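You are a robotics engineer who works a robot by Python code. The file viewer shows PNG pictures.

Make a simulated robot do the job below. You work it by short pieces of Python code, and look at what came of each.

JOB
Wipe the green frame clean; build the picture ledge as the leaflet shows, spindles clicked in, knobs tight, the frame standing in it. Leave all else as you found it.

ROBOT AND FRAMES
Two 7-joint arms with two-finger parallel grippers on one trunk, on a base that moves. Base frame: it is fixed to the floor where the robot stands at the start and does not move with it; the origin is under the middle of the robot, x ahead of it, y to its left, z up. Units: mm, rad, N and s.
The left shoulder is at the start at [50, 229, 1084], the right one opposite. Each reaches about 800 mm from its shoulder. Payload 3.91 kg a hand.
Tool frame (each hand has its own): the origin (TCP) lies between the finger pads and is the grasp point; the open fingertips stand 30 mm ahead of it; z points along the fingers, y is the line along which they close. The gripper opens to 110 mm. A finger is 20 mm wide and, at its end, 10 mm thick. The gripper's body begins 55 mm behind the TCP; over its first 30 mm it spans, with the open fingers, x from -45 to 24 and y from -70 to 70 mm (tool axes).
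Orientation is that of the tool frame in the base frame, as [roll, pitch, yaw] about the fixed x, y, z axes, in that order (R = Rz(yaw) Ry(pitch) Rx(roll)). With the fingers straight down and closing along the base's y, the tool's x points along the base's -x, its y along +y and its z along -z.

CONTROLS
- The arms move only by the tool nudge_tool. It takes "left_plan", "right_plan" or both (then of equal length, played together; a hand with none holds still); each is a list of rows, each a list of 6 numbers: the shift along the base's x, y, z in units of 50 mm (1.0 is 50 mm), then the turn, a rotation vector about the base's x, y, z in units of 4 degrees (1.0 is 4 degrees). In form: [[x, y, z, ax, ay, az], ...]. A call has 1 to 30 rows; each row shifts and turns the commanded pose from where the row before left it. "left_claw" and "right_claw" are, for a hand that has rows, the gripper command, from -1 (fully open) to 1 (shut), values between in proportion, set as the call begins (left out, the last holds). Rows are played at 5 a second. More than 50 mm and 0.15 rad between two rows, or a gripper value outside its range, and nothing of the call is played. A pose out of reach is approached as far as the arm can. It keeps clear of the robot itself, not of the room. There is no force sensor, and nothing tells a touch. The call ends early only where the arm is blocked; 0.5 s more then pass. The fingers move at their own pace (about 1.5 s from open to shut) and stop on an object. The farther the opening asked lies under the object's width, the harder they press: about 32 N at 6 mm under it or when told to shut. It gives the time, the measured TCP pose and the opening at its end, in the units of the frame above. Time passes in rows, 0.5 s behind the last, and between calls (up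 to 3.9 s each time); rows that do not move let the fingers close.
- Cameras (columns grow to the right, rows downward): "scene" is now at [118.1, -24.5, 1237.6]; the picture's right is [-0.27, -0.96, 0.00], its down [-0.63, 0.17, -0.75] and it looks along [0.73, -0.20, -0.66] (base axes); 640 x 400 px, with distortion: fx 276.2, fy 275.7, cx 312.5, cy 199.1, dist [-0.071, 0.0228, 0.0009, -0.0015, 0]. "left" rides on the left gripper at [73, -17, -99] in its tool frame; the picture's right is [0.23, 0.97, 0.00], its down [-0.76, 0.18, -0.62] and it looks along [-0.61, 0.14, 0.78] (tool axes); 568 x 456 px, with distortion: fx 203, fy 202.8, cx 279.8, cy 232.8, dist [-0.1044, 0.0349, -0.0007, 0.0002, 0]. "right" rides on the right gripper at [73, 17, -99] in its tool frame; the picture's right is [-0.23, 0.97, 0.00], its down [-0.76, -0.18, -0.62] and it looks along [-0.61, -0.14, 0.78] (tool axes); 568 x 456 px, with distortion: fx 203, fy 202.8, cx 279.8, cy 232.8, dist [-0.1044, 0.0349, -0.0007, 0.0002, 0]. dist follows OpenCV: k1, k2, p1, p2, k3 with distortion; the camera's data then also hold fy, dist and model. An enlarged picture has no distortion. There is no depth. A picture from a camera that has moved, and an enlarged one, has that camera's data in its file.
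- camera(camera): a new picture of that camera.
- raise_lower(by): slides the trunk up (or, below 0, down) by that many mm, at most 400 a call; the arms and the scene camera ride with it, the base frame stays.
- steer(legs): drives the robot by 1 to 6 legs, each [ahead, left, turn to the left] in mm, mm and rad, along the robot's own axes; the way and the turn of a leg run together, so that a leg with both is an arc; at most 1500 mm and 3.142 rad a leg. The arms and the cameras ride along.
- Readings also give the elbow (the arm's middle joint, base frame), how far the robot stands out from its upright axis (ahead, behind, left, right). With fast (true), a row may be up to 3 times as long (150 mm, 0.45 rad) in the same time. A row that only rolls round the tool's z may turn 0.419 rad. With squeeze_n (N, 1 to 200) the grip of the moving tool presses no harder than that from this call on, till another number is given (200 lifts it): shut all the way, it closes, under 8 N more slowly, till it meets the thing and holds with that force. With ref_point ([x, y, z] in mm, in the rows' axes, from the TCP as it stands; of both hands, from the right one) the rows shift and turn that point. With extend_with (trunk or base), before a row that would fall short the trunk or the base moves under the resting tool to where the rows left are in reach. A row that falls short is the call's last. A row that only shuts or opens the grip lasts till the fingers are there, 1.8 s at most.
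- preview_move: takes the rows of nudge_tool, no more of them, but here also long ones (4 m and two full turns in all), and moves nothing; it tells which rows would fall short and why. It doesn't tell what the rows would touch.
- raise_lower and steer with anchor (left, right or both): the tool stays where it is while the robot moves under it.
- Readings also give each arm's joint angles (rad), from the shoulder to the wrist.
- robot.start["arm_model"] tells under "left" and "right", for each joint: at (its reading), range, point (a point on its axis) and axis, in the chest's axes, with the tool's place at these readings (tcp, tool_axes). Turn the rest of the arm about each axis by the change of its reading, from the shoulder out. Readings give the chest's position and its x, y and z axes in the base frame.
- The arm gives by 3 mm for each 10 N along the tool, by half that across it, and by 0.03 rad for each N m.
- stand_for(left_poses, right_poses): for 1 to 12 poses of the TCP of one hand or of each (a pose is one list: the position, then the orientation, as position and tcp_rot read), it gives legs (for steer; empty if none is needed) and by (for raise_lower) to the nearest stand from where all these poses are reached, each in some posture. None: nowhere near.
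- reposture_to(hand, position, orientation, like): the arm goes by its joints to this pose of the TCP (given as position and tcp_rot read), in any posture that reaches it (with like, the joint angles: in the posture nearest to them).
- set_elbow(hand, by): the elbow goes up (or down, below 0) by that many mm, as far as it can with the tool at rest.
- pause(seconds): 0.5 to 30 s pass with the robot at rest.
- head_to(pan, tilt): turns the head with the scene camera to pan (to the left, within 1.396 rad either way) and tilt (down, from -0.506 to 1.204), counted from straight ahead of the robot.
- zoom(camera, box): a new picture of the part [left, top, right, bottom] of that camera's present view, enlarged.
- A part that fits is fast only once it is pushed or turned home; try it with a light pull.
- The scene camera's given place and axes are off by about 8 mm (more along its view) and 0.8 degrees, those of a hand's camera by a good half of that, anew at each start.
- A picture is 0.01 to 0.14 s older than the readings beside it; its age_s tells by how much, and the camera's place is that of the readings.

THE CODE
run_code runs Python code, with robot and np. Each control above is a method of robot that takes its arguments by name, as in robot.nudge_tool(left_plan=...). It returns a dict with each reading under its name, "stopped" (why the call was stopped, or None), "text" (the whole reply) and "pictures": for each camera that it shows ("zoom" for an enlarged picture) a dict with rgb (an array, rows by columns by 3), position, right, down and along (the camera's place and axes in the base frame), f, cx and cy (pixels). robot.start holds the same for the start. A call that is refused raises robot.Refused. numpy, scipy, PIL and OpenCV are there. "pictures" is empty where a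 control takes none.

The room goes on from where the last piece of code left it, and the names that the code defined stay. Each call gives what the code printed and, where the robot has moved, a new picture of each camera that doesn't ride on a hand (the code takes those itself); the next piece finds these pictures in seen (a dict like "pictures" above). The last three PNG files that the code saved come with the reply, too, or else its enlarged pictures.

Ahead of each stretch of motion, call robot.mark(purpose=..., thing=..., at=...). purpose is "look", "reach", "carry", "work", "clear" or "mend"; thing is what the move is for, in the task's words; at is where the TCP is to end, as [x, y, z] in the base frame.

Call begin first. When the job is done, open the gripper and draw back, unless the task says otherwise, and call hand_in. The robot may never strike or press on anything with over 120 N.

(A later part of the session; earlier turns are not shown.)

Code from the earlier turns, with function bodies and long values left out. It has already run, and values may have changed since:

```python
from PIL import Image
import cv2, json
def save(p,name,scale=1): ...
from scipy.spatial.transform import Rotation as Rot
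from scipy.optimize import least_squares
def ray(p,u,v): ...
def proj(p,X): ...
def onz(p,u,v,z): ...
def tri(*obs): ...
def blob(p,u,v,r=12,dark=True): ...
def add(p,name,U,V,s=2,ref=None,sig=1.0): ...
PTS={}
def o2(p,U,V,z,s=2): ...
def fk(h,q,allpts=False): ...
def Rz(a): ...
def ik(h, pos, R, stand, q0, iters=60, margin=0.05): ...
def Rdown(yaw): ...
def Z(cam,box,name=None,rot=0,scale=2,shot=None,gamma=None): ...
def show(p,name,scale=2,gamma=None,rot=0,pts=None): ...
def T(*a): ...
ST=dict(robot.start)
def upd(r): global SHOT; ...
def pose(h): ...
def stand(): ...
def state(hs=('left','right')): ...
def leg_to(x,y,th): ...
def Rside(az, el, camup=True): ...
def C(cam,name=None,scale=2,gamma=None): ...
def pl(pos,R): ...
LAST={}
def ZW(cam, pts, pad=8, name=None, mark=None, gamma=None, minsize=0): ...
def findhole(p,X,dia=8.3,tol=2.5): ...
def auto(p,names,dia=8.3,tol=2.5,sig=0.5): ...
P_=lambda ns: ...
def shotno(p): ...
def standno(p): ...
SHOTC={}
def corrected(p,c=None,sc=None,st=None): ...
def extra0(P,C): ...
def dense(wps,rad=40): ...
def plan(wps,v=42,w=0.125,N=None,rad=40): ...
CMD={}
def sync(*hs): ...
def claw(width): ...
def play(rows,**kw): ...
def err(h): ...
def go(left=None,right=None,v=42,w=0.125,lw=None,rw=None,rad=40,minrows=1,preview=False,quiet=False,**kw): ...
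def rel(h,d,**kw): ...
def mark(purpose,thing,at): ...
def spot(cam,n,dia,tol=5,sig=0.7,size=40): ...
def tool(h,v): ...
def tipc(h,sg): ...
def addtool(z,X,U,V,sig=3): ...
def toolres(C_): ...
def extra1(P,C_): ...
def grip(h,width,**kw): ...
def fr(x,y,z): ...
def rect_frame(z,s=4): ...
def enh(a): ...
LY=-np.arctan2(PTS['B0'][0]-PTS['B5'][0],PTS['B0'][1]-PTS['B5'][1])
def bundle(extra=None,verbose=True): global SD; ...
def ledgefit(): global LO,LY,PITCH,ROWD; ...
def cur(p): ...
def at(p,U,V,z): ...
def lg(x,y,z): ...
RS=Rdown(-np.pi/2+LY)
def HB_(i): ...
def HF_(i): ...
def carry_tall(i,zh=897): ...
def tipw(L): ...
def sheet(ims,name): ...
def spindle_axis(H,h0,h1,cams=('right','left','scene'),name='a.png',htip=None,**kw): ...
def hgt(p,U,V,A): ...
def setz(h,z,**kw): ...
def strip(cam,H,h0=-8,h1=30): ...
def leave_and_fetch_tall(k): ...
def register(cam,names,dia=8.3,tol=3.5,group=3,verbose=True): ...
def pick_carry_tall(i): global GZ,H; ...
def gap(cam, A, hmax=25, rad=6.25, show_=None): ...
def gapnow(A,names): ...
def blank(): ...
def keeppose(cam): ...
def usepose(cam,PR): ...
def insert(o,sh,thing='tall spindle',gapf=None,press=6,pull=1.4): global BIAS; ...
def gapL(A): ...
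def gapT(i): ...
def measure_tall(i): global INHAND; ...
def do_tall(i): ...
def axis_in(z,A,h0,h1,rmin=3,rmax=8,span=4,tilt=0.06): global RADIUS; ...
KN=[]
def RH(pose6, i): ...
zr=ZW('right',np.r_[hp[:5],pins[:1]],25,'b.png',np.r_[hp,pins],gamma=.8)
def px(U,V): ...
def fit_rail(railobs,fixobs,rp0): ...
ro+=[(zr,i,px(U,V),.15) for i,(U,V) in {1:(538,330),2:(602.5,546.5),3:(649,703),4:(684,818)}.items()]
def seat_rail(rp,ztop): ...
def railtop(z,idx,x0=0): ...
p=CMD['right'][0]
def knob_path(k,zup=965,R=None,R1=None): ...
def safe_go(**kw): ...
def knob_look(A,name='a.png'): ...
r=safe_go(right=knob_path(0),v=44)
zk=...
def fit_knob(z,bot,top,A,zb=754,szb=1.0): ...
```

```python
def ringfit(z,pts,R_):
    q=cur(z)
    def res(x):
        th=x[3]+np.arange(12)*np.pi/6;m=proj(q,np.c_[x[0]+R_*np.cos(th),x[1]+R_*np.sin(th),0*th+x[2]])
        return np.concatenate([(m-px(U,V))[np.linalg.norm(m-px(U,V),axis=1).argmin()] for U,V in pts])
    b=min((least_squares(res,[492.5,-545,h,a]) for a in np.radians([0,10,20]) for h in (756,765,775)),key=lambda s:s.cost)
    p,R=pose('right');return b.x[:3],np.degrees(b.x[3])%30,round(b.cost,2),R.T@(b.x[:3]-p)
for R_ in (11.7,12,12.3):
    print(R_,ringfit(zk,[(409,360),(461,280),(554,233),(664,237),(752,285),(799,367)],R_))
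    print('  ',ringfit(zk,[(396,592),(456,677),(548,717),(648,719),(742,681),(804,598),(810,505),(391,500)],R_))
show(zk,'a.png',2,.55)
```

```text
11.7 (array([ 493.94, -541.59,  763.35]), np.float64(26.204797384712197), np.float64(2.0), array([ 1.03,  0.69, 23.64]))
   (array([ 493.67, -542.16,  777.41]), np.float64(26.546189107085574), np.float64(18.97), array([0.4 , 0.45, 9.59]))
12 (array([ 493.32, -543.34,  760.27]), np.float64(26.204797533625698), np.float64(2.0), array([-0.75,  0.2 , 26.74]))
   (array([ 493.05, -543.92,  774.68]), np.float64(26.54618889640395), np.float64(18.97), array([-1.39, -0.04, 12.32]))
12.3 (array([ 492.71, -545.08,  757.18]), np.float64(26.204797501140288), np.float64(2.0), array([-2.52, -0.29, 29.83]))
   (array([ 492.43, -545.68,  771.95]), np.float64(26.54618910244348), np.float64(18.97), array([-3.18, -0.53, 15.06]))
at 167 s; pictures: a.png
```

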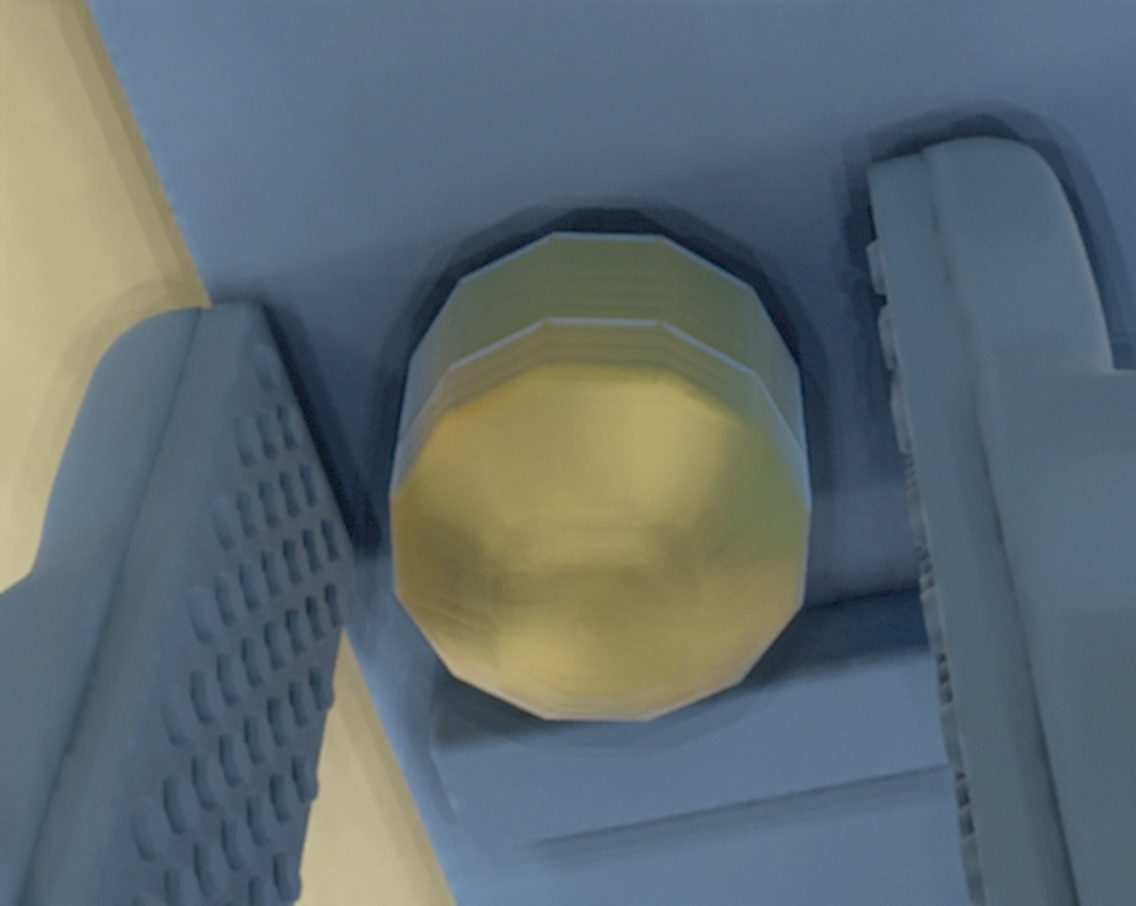

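```python
def tool_rail():
    q=cur(zr);p,R=zr['pose']['right']
    def res(x): return np.concatenate([proj(q,p+R@(np.array([x[0],x[1],x[2]])+(3.5-i)*PITCH*np.array([1,x[3],x[4]])))[0]-uv for z,i,uv,_ in ro if z is zr])
    return least_squares(res,[0,0,15,0,0]).x
print('rail top in tool',tool_rail())
Rk=CMD['right'][1]
go(right=[(CMD['right'][0]+Rk@np.array([-2.7,-.3,0]),None)],v=3,rw=27)
grip('right',0)
zk2=knob_look(np.r_[tool('right',[0,0,0])[0][:2],754],'a.png')
PIN={'BR':lg(45,-100.1,142.5),'BL':lg(45,100.1,142.5),'FR':lg(-45,-100.1,58.2),'FL':lg(-45,100.1,58.2)}
for yaw in (60,75,-230,-245): print(yaw,ik('right',[*PIN['BR'][:2],950],Rdown(np.radians(yaw)),stand(),[1.5,.6,-1.4,1.8,-1.6,1.7,-2.5 if yaw>0 else 2.5])[:3])
```

```text
rail top in tool [-1.75 -1.23 13.16  0.01 -0.01]
right N 2 [493.5, -544.0, 785.8] err [ 1.12  2.9  -1.7  -0.96  0.66  1.85] w 26.9
right w 22.6 err [ 0.82  3.   -1.7  -1.11 -1.52  1.85]
60 (array([ 1.55,  0.67, -1.36,  1.86, -1.53,  1.77, -2.52]), np.float64(0.007377389962133361), np.float64(2.311328281577133e-05))
75 (array([ 1.55,  0.67, -1.36,  1.86, -1.53,  1.76, -2.78]), np.float64(0.0075408301294771), np.float64(1.6364347987296925e-05))
-230 (array([ 1.55,  0.67, -1.36,  1.86, -1.53,  1.77,  2.54]), np.float64(0.0073597037928352675), np.float64(2.477671449100833e-05))
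-245 (array([ 1.55,  0.67, -1.36,  1.86, -1.53,  1.77,  2.81]), np.float64(0.007467356420604521), np.float64(3.287137184873879e-05))
at 168 s; pictures: scene, a.png
```

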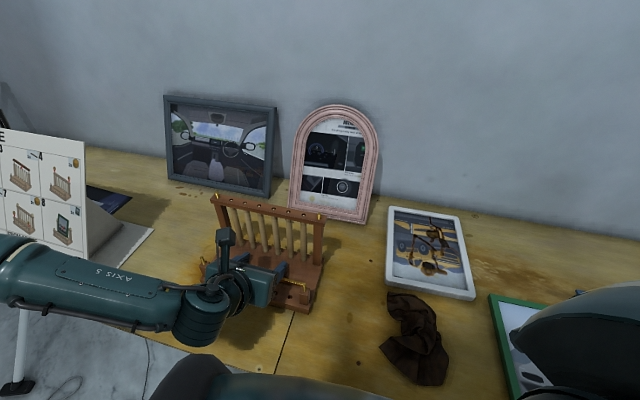

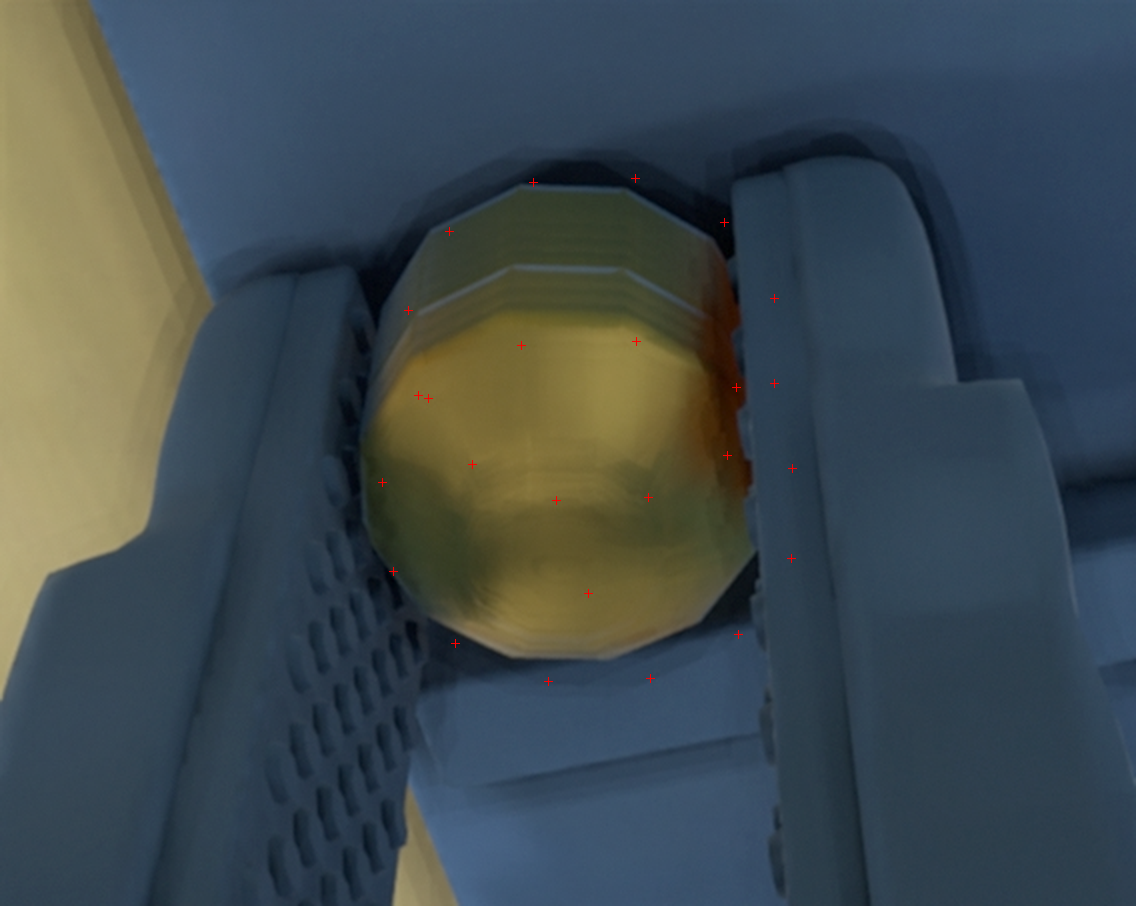

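```python
def Ry_(deg): return Rdown(np.radians(deg))
Y0=74
def carry_knob(pin,bias,yaw0=Y0,via=None):
    p=CMD['right'][0];P=PIN[pin];zh=787.5+(P[2]+4-753);a=P[:2]+bias
    mark('carry','knob',[a[0],a[1],zh]);ys=np.degrees(-np.pi/2+LY)
    wp=[([p[0]+3,p[1],850],None,30),([630,-440,905],Ry_(ys+.3*(yaw0-ys)),90),([670,min(a[1]-110,-90),975],Ry_(ys+.8*(yaw0-ys)),60),([a[0],a[1],max(zh+25,972)],Ry_(yaw0),18),([a[0],a[1],zh],Ry_(yaw0))]
    return safe_go(right=wp,v=44,w=.135)
r=carry_knob('BR',np.array([0,-1.5]))
if r:
    state(['right']);P=PIN['BR']
    register('scene',['F5'])
    zs=ZW('scene',[P+[dx,dy,h] for dx in(-20,20) for dy in (-20,20) for h in (-25,35)],2,'a.png',[P],gamma=.8)
    C('right','b.png')
```

```text
right N 26 [683.2, 20.3, 945.7] err [ 0.13  2.88 -2.92 -1.68 -2.22  0.05] w 22.6
right [683.2, 20.3, 945.7] [-3.139, -0.001, -1.85] w 22.6 q [-0.983, 2.567, 1.014, 1.862, -1.148, 1.258, -2.882] el [657.2, -265.8, 1220.8]
t 173.9 chest [236.5, -53.0, 1081.8] [235.7, -48.7, 0.469]
scene reg ['F5'] max res mm 0.00 [ 0.3 -0.2  0.1  0.3  0.3 -0.1]
at 174 s; pictures: scene, a.png, b.png
```

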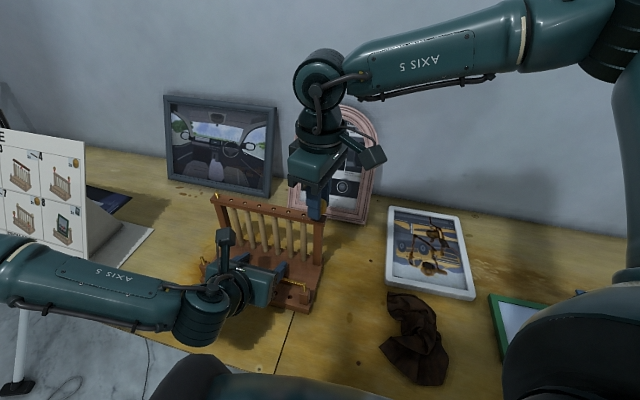

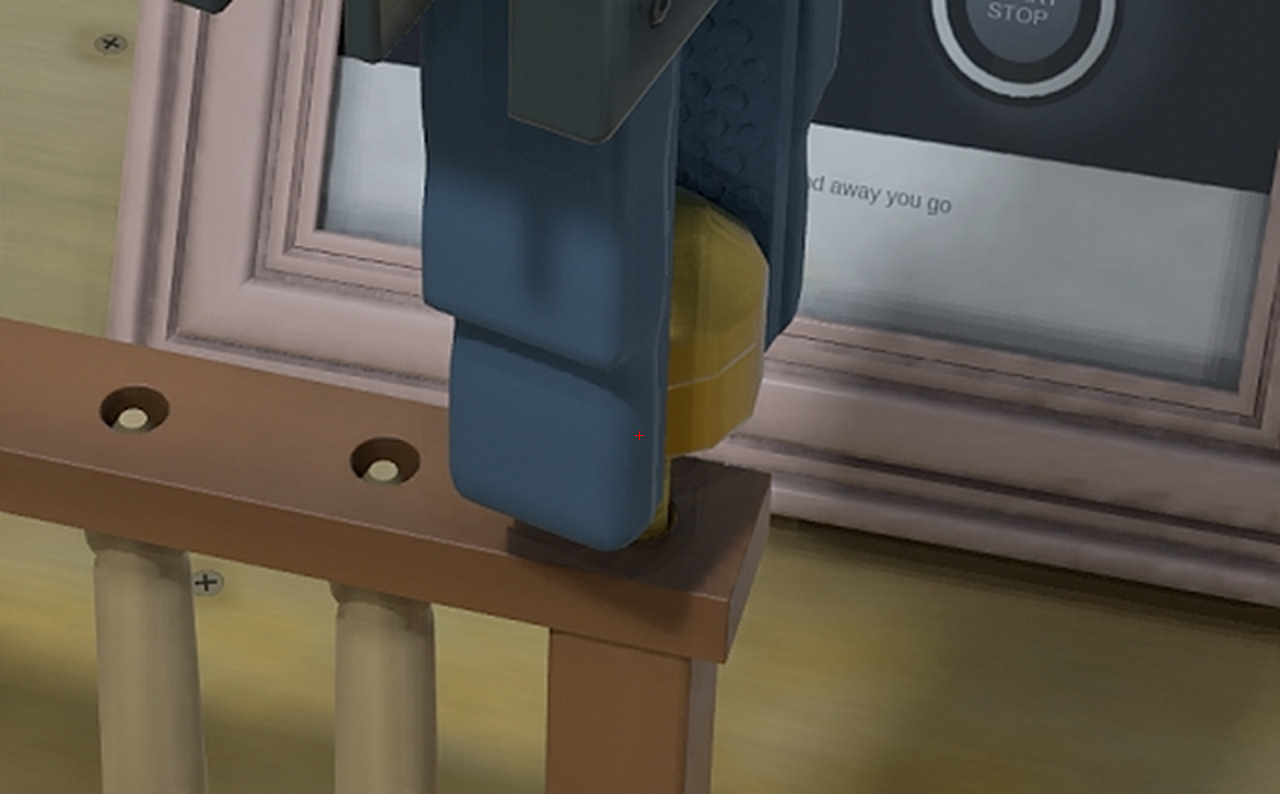

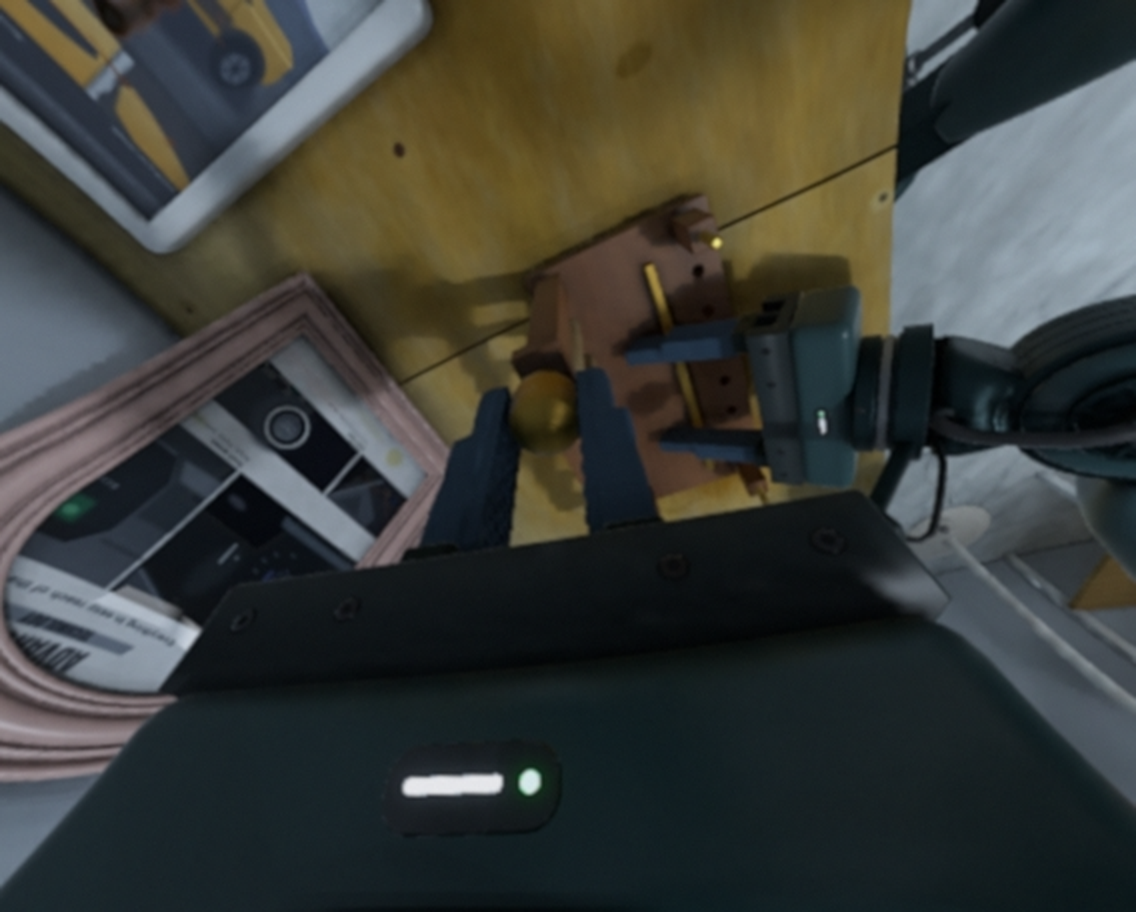

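```python
ob=register('right',['F5','F4','F3','F2','F1'])
zr=ZW('right',[P+[dx,dy,h] for dx in(-17,17) for dy in (-17,17) for h in (-15,30)],2,'a.png',[lg(45+a,-111.8,h) for a in (-9.7,9.7) for h in (130,120)],gamma=.55)
zs=ZW('scene',[P+[dx,dy,h] for dx in(-15,15) for dy in (-15,15) for h in (-25,25)]+[lg(45,-43,130)],2,'b.png',[lg(45+a,-111.8,h) for a in (-9.7,9.7) for h in (130,120)]+[lg(45,(3.5-i)*PITCH,130) for i in (5,6,7)],gamma=.6)
```

```text
right reg ['F5', 'F4', 'F2', 'F1'] max res mm 0.05 [-0.  -0.3 -0.4  0.2  1.  -1.2]
at 174 s; pictures: a.png, b.png
```

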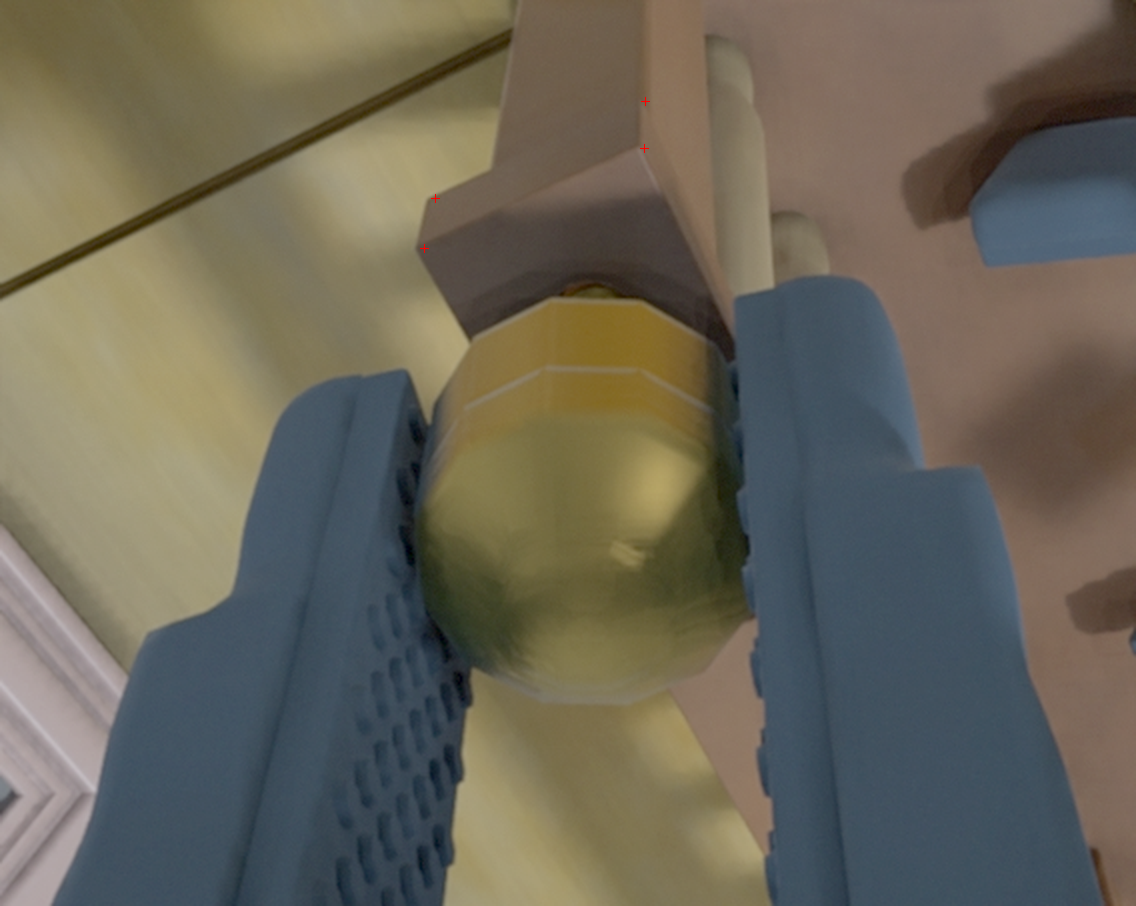

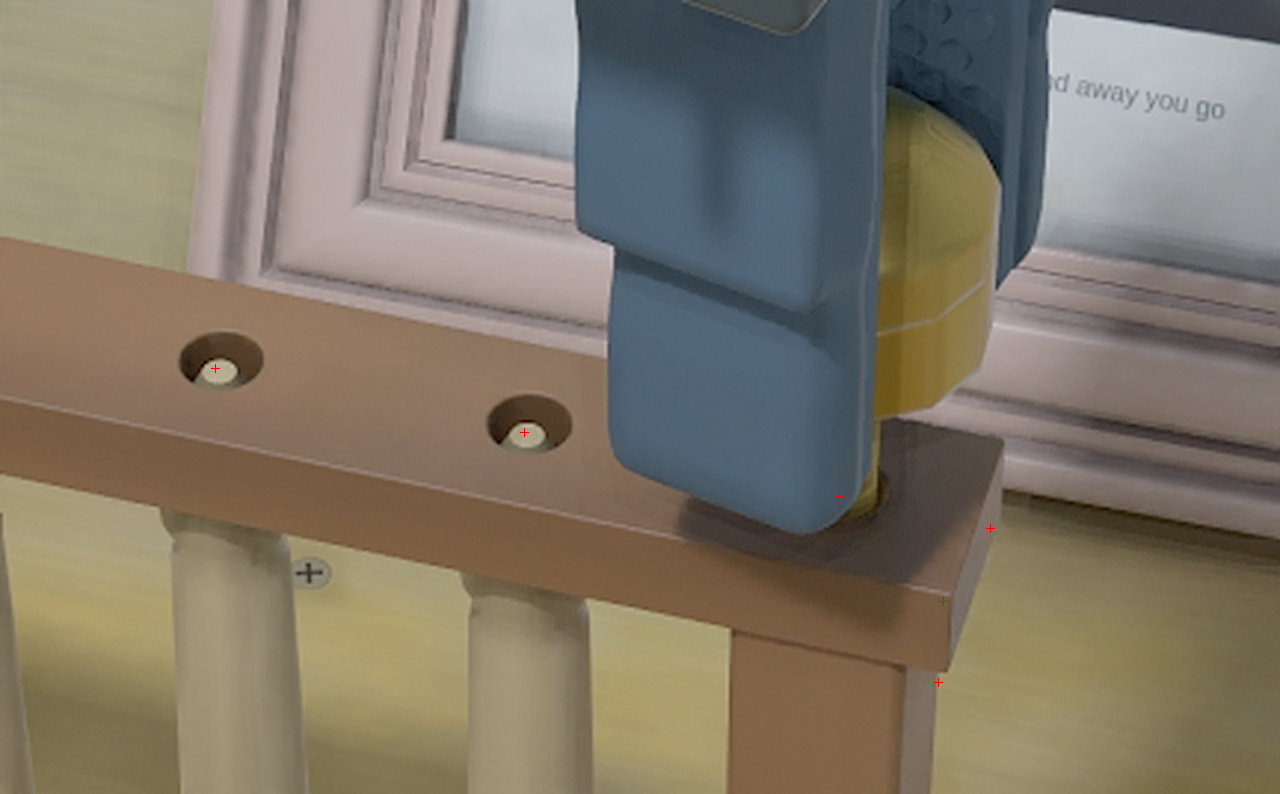

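```python
def fit_knob2(low,groove,railpts,fixobs,P,rowx,ztop,free_shape=True):
    # everything in ledge axes, relative to the pin; railpts: (z,('c',sx,sy,top)|('h',i),U,V)
    shots=sorted({o[0]['shot'] for o in low+groove+railpts+fixobs});sg=np.r_[1.5,1.5,1.5,.002,.002,.002]
    sc=np.array([3,3,4,KS['sR'],1,KS['sg'],KS['sl'],KS['sl'],.4,.4,.4]);n0=len(sc)
    def res(x,a0):
        v=x[:n0]*sc;Rk=KS['R']+v[3];r=[x[:4],x[5:]]
        cam=lambda z:corrected(z,None,x[n0+6*shots.index(z['shot']):][:6]*sg)
        def e(z,X,uv,s_):
            q=cam(z);X=np.atleast_2d(X);d=proj(q,X)-uv;k=np.linalg.norm(d,axis=1).argmin();return d[k]/(z['f']/((X[k]-q['position'])@q['along']))/s_
        th=a0+v[4]+np.arange(12)*np.pi/6;ring=lambda h:P+[v[0],v[1],v[2]+h]+np.c_[Rk*np.cos(th),Rk*np.sin(th),0*th]
        for z,U,V in low: r.append(e(z,ring(0),px(U,V),.12))
        for z,U,V in groove: r.append(e(z,ring(KS['g']+v[5]),px(U,V),.12))
        for z,k,U,V in railpts:
            loc=[k[1]*(KS['w']+v[6]),k[2]*(KS['l']+v[7]),0] if k[0]=='c' else [0,(3.5-k[1])*PITCH,0]
            r.append(e(z,lg(*(np.array([rowx,0,ztop])+loc+v[8:11])),px(U,V),.12))
        for z,X,uv,s_ in fixobs: r.append(e(z,X,uv,s_))
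        return np.concatenate(r)
    best=min(((least_squares(res,np.r_[0,0,1.,np.zeros(n0-3+6*len(shots))],args=(a,),loss='soft_l1'),a) for a in np.radians([0,10,20])),key=lambda t:t[0].cost)
    s,a0=best;v=s.x[:n0]*sc;sd=np.sqrt(np.diag(np.linalg.inv(s.jac.T@s.jac)))[:n0]*sc
    for i,sh in enumerate(shots): SHOTC[sh]=s.x[n0+6*i:][:6]*sg
    print('knob off',v[:3],'sd',sd[:3],'R %.2f groove %.2f ang %.1f'%(KS['R']+v[3],KS['g']+v[5],np.degrees(a0+v[4])%30),'rail w,l',KS['w']+v[6],KS['l']+v[7],'rail off',v[8:],'cost %.1f'%s.cost);return v
KS=dict(R=12.2,sR=.4,g=8.5,sg=1.5,w=9.8,l=111.8,sl=.6)
fo=[(z,PTS[n],uv,.08) for z,n,uv in ob+register('scene',['F5'])]
low=[(zr,*p) for p in [(472,338),(553,297),(640,301),(712,343)]]+[(zs,929,407),(zs,980,367)]
gr=[(zr,*p) for p in [(464,410),(547,368),(640,370),(712,412)]]+[(zs,935,319),(zs,985,280)]
rl=[(zr,('c',1,-1),416,247),(zr,('c',-1,-1),641,150),(zs,('c',-1,-1),948,594),(zs,('c',1,-1),1004,439),(zs,('h',5),221,360),(zs,('h',6),529,423)]
v=fit_knob2(low,gr,rl,fo,P,45,130)
print('cmd',CMD['right'][0]-P)
cp,cR=keeppose('right');kc=cR.T@(P+v[:3]-cp)
q=cur(LAST['right']);p,R=pose('right');print('knob in tool',R.T@(q['position']+np.c_[q['right'],q['down'],q['along']]@kc-p))
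show(zs,'a.png',2,.6,pts=[P+[0,0,-8],P+[0,0,-8]+3*np.array([.17,-.985,0])])
```

```text
scene reg ['F5'] max res mm 0.00 [ 0.3 -0.2  0.1  0.3  0.3 -0.1]
knob off [-0.33 -0.14  7.99] sd [0.36 0.28 0.47] R 11.95 groove 10.09 ang 14.5 rail w,l 9.82709163354097 111.77212781806487 rail off [ 0.4  -0.22  0.14] cost 17.3
cmd [ 0.  -1.5 38.5]
knob in tool [ 1.11 -0.06 27.82]
at 174 s; pictures: a.png
```

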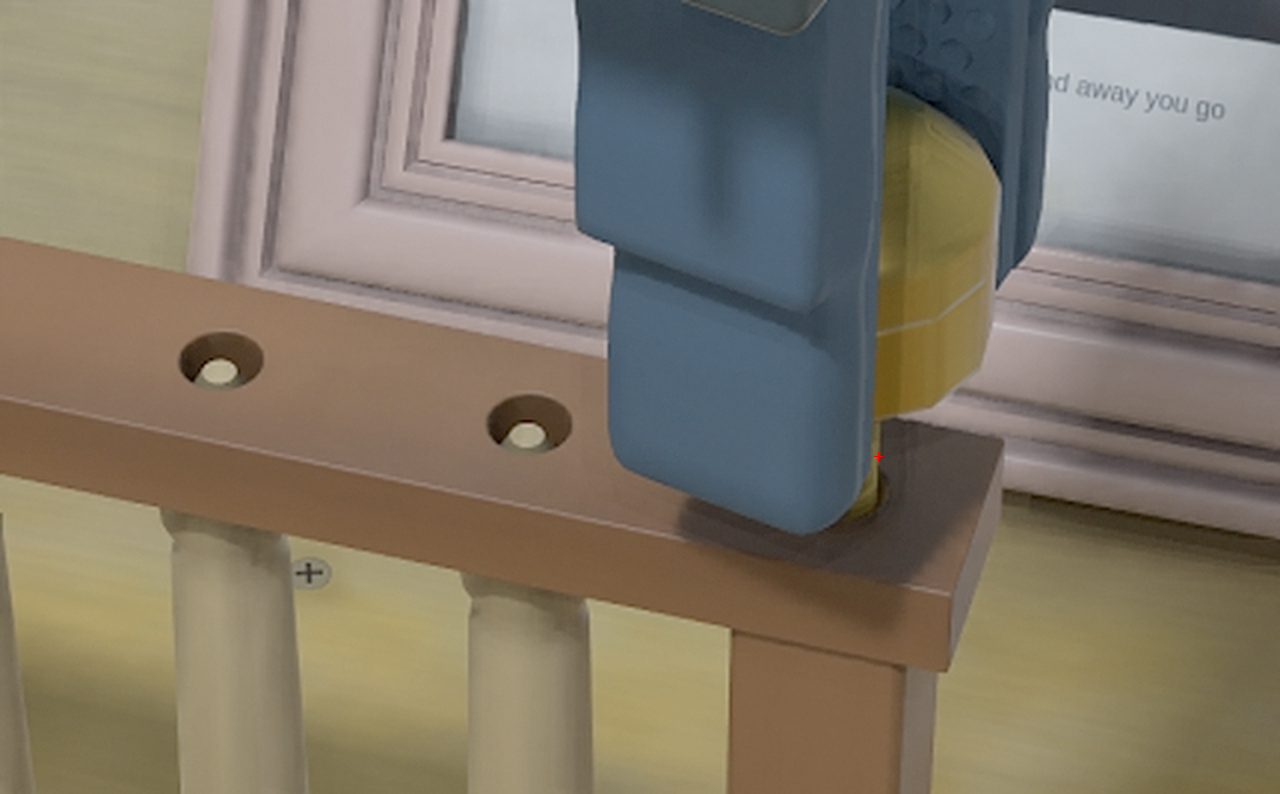

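```python
KS.update(R=12.0,sR=.1,g=10.05,sg=.2,sl=.15)
def camz(names=('F5','F4','F3','F2','F1','F0')):
    ob=register('right',list(names),verbose=False)
    cp,cR=keeppose('right');return cp+cR@kc-P,0 if ob is None else len(ob)
print(camz())
mark('work','knob (screw it tight)',[P[0],P[1],932])
p0=CMD['right'][0]+[.3,.15,0]
go(right=[(p0+[0,0,-1],None,1),(p0+[0,0,-9],None)],v=3.5);print(camz())
zs=ZW('scene',[P+[dx,dy,h] for dx in(-15,15) for dy in (-15,15) for h in (-25,25)]+[lg(45,-43,130)],2,'a.png',gamma=.6)
```

```text
(array([-0.39, -0.12,  7.93]), 4)
right N 5 [682.7, 20.4, 940.0] err [-0.67  2.83  0.38 -2.23 -4.14  0.05] w 22.6
(array([-0.08,  0.39,  0.66]), 4)
at 175 s; pictures: scene, a.png
```

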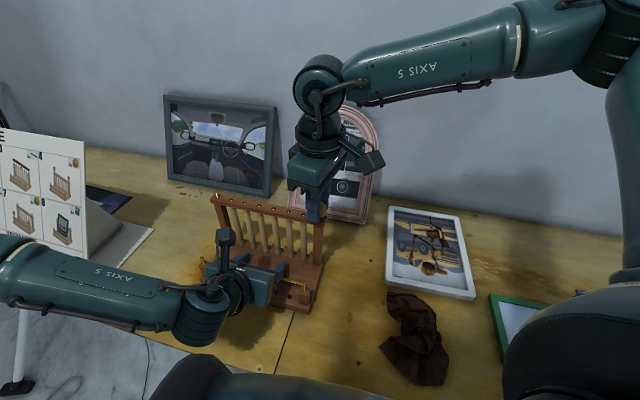

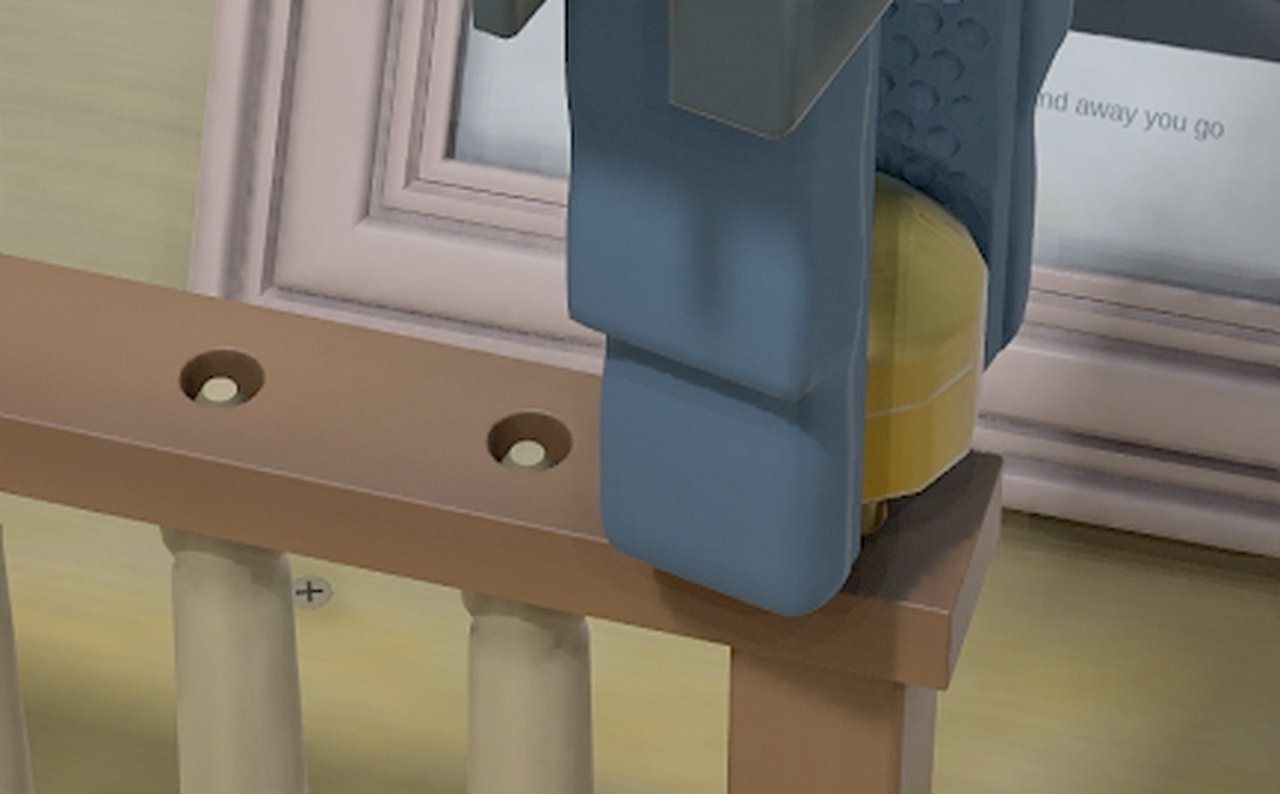

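```python
def sceneknob(P,name='a.png',ref=None):
    ref=[lg(45,-43,130)] if ref is None else ref
    return ZW('scene',[P+[dx,dy,h] for dx in(-15,15) for dy in (-15,15) for h in (-25,25)]+ref,2,name,gamma=.6)
def track(za,zb,X,r=22,s=45):
    # where the patch round X's image in za lies in zb, as a vertical shift in mm
    qa,qb=corrected(za),corrected(zb);u,v=proj(qa,X)[0];ub,vb=proj(qb,X)[0];u,v,ub,vb=[int(round(t)) for t in (u,v,ub,vb)]
    A=za['rgb'][v-r:v+r,u-r:u+r];x0,y0=max(0,ub-r-s),max(0,vb-r-s);B=zb['rgb'][y0:vb+r+s,x0:ub+r+s]
    m=cv2.matchTemplate(B,A,cv2.TM_CCOEFF_NORMED);j,i=np.unravel_index(m.argmax(),m.shape)
    dj=0 if j in(0,m.shape[0]-1) else (m[j-1,i]-m[j+1,i])/(2*(m[j-1,i]-2*m[j,i]+m[j+1,i]))
    dv=y0+j+dj+r-v-(proj(qb,X)[0][1]-proj(qa,X)[0][1]);k=proj(qb,X+[0,0,1.])[0][1]-proj(qb,X)[0][1]
    return round(dv/k,2),round(float(m.max()),2)
zs_a=zs
rel('right',[0,0,-2.5],v=3);print(camz());zs=sceneknob(P)
print(track(zs_a,zs,P+[-6,-9,6]),track(zs_a,zs,lg(45,-71.5,130)))
```

```text
right N 2 [683.5, 20.0, 937.1] err [ 0.13  2.43 -0.02 -2.23 -4.14 -1.95] w 22.6
(array([-0.27,  0.28, -2.94]), 4)
(np.float64(-0.28), 0.75) (np.float64(-0.05), 0.98)
at 176 s; pictures: scene, a.png
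```

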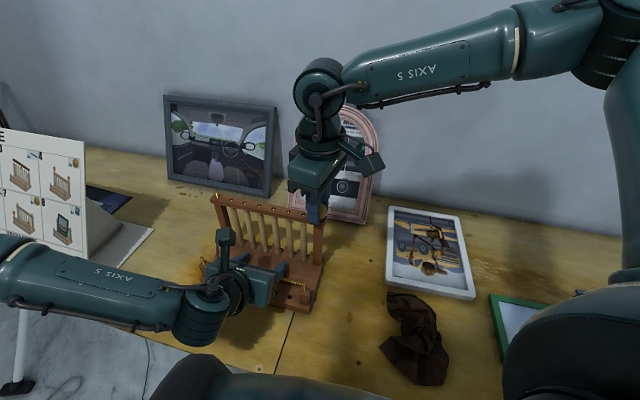

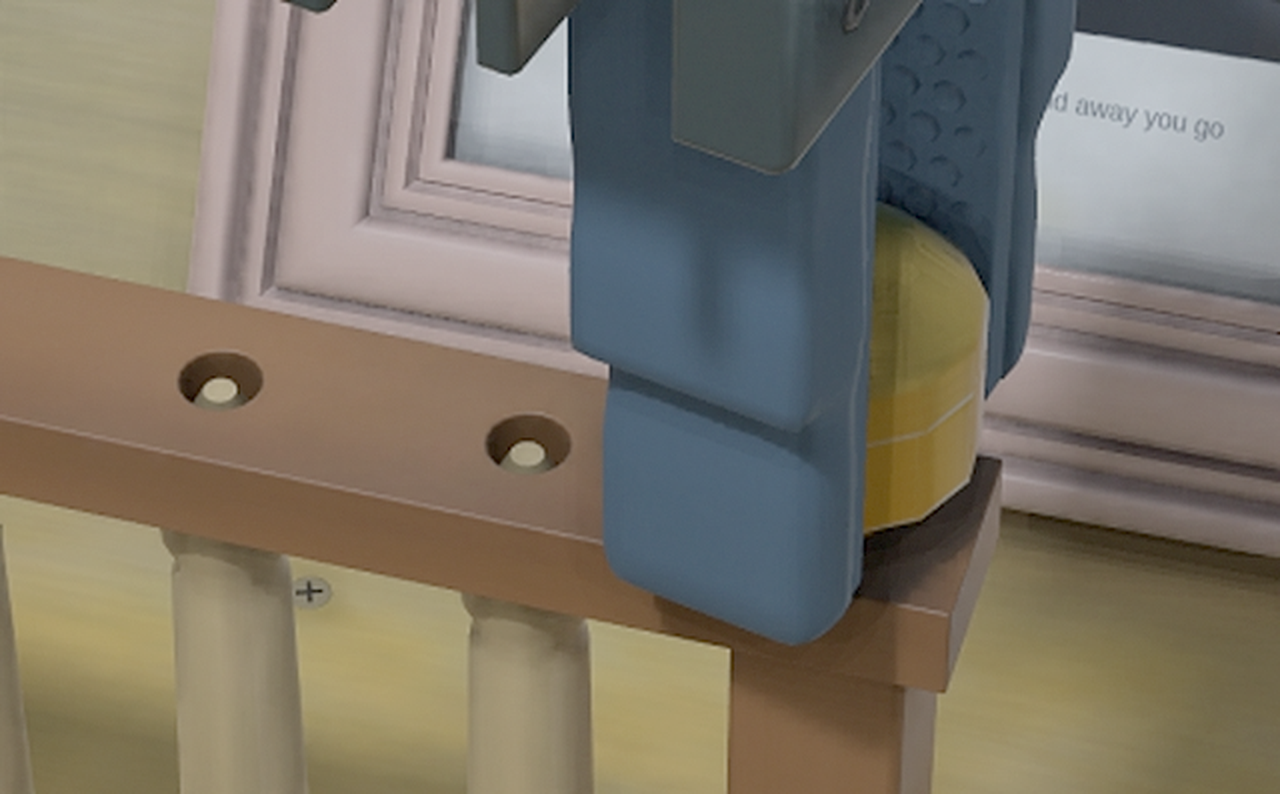

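```python
zs_a=zs
rel('right',[0,0,-3],v=3);print(camz());zs=sceneknob(P)
print(track(zs_a,zs,P+[-4,-10,10],r=14),track(zs_a,zs,lg(45,-71.5,130)),CMD['right'][0])
```

```text
right N 3 [681.5, 19.6, 934.1] err [-1.87  2.03 -0.02 -1.68 -2.22  0.05] w 22.6
(array([ 0.26,  0.06, -4.44]), 4)
(np.float64(-1.57), 0.96) (np.float64(-0.36), 0.98) [683.37  17.57 934.12]
at 177 s; pictures: scene, a.png
```

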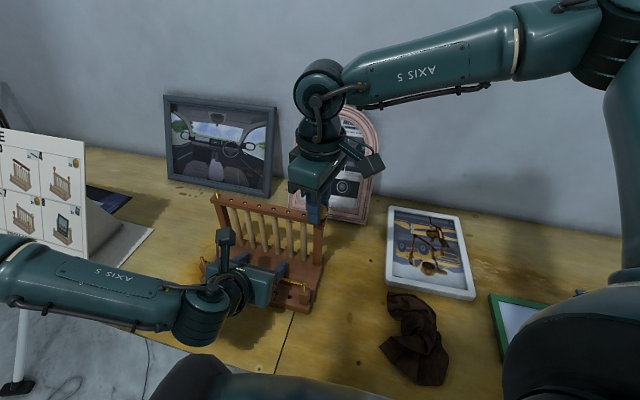

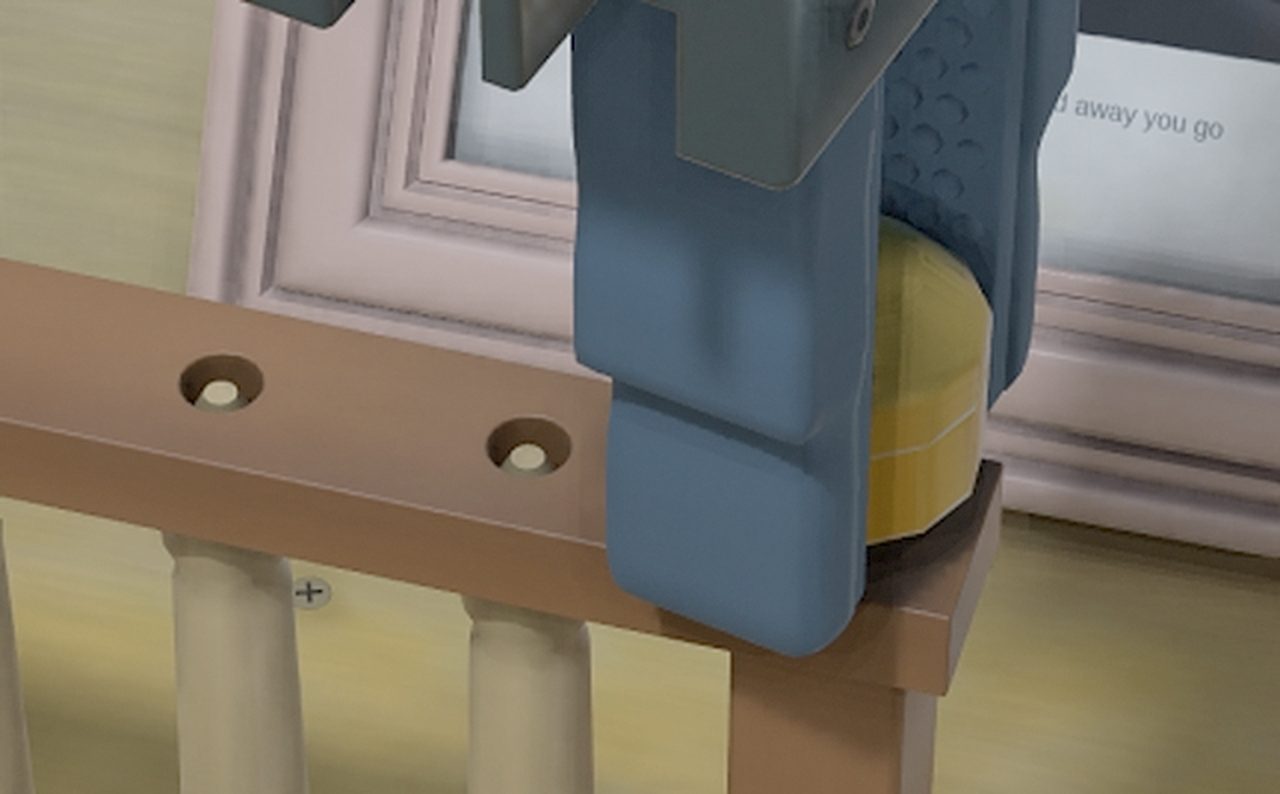

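```python
def yawof(h='right'):
    R=CMD[h][1];return np.degrees(np.arctan2(-R[1,0],-R[0,0]))
def twist(deg,dz=0,ecc=(0,0),step=20,**kw):
    # turn about the vertical through the knob's centre (ecc in tool x,y); deg<0 is clockwise
    n=int(np.ceil(abs(deg)/step))+1;w=np.ones(n);w[0]=w[-1]=.5;w/=w.sum();p,R=CMD['right'];e=R@np.array([ecc[0],ecc[1],0.]);rows=[]
    for f in w:
        a=np.radians(deg*f);e2=Rz(a)@e;rows.append(np.r_[((e-e2)+[0,0,dz*f])/50,0,0,deg*f/4]);e=e2
    r=play({'right':np.array(rows)},fast=True,**kw)
    print('twist',deg,'yaw %.0f'%yawof(),'cmdz %.1f'%CMD['right'][0][2],'err',err('right'),'w',ST['right_width'],'q7',ST['right_joint angles'][6],'left',err('left')[3:]);return r
ECC=(1.1,0)
twist(-120,-.7,ECC);print(camz());zs=sceneknob(P);state(['right'])
```

```text
twist -120 yaw -46 cmdz 933.4 err [-0.33  0.18  0.88 -6.79 -0.16 -2.75] w 22.6 q7 -0.78 left [-0.85 -7.03 -2.84]
(array([ 0.09,  0.13, -1.98]), 2)
right [683.5, 15.9, 934.3] [-3.137, 0.005, 2.336] w 22.6 q [-1.009, 2.562, 1.005, 1.869, -1.175, 1.244, -0.78] el [662.8, -265.9, 1216.5]
t 178.3 chest [236.3, -53.5, 1081.4] [235.7, -48.7, 0.469]
at 178 s; pictures: scene, a.png
```

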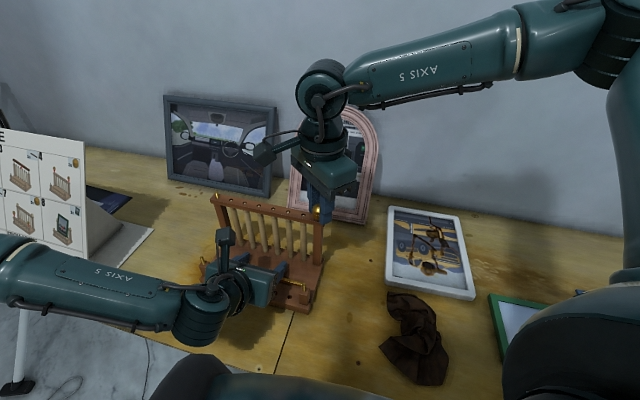

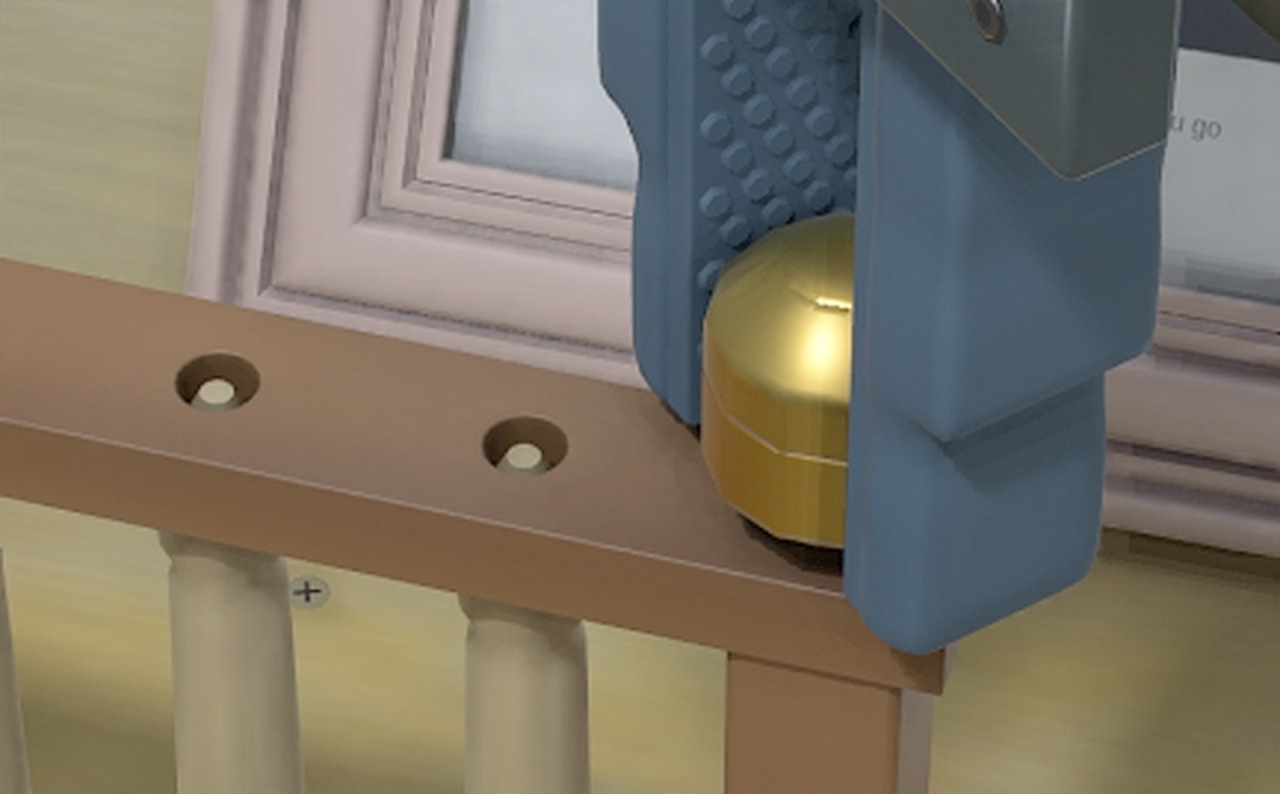

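```python
def knobz(z,P,refs,ztop=130,rowx=45,zr_=(-10,2),vis=None):
    # height of the knob's lower ring over the pin tip, from the groove line; the picture is first tied to rail holes
    q=corrected(z);d=[]
    for i in refs:
        X=lg(rowx,(3.5-i)*PITCH,ztop);u,v=proj(q,X)[0];s=z['f']/((X-q['position'])@q['along'])
        g=cv2.GaussianBlur(z['rgb'].astype(np.float32).sum(2),(0,0),1);best=(-1e9,)
        th=np.linspace(0,2*np.pi,36,endpoint=False);ri=proj(q,X+np.c_[np.cos(th),np.sin(th),0*th]*3.35);ro_=proj(q,X+np.c_[np.cos(th),np.sin(th),0*th]*4.15)
        for du in np.arange(-2.5*s,2.5*s,.5):
            dv=np.arange(-2.5*s,2.5*s,.5)
            sm=lambda Pp:cv2.remap(g,(Pp[None,:,0]+du+0*dv[:,None]).astype(np.float32),(Pp[None,:,1]+dv[:,None]).astype(np.float32),cv2.INTER_LINEAR)
            sc=np.clip(sm(ro_)-sm(ri),-30,90).mean(1);k=sc.argmax()
            if sc[k]>best[0]: best=(sc[k],du,dv[k])
        d.append(best[1:])
    d=np.mean(d,0)
    g=z['rgb'][...,2].astype(np.float32);g=cv2.GaussianBlur(g,(0,0),.6)-cv2.GaussianBlur(g,(0,0),2)
    dc=q['position']-P;a0=np.arctan2(dc[1],dc[0]);best=(-1e9,)
    hs=np.arange(zr_[0],zr_[1],.05)
    for ph in np.radians(np.arange(0,30,1.)):
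        th=a0+np.linspace(-1.3,1.3,80);rr=12*np.cos(np.pi/12)/np.cos((th-ph)%(np.pi/6)-np.pi/12)
        Pw=P+np.stack([rr*np.cos(th)+0*hs[:,None],rr*np.sin(th)+0*hs[:,None],hs[:,None]+KS['g']+0*th],-1)
        uv=(proj(q,Pw.reshape(-1,3))+d).astype(np.float32).reshape(len(hs),len(th),2)
        sc=np.clip(cv2.remap(g,uv[...,0],uv[...,1],cv2.INTER_LINEAR),0,12).mean(1);k=sc.argmax()
        if sc[k]>best[0]: best=(sc[k],hs[k],np.degrees(ph),uv[k])
    if vis:
        a=np.array(Image.fromarray((255*(z['rgb']/255.)**.6).astype(np.uint8)).resize((z['rgb'].shape[1]*2,z['rgb'].shape[0]*2),Image.LANCZOS))
        for u,v in best[3][::4]: cv2.circle(a,(int(round(2*u+.5)),int(round(2*v+.5))),1,(255,0,0),-1)
        Image.fromarray(a).save(vis)
    return round(float(best[1]),2),round(float(best[2])),round(float(best[0]),1)
print('before',knobz(zs_a,P,[5,6]),'now',knobz(zs,P,[5,6]))
twist(-200,-.6,ECC);zs=sceneknob(P);print(knobz(zs,P,[5,6],vis='a.png'))
```

```text
before (-3.1, 15, 3.4) now (-5.15, 12, 4.6)
twist -200 yaw 114 cmdz 932.8 err [-1.21  1.78  0.68 -1.97  1.96  0.92] w 22.6 q7 2.716 left [-0.85 -7.03 -2.84]
(-5.5, 22, 1.2)
at 181 s; pictures: scene, a.png
```

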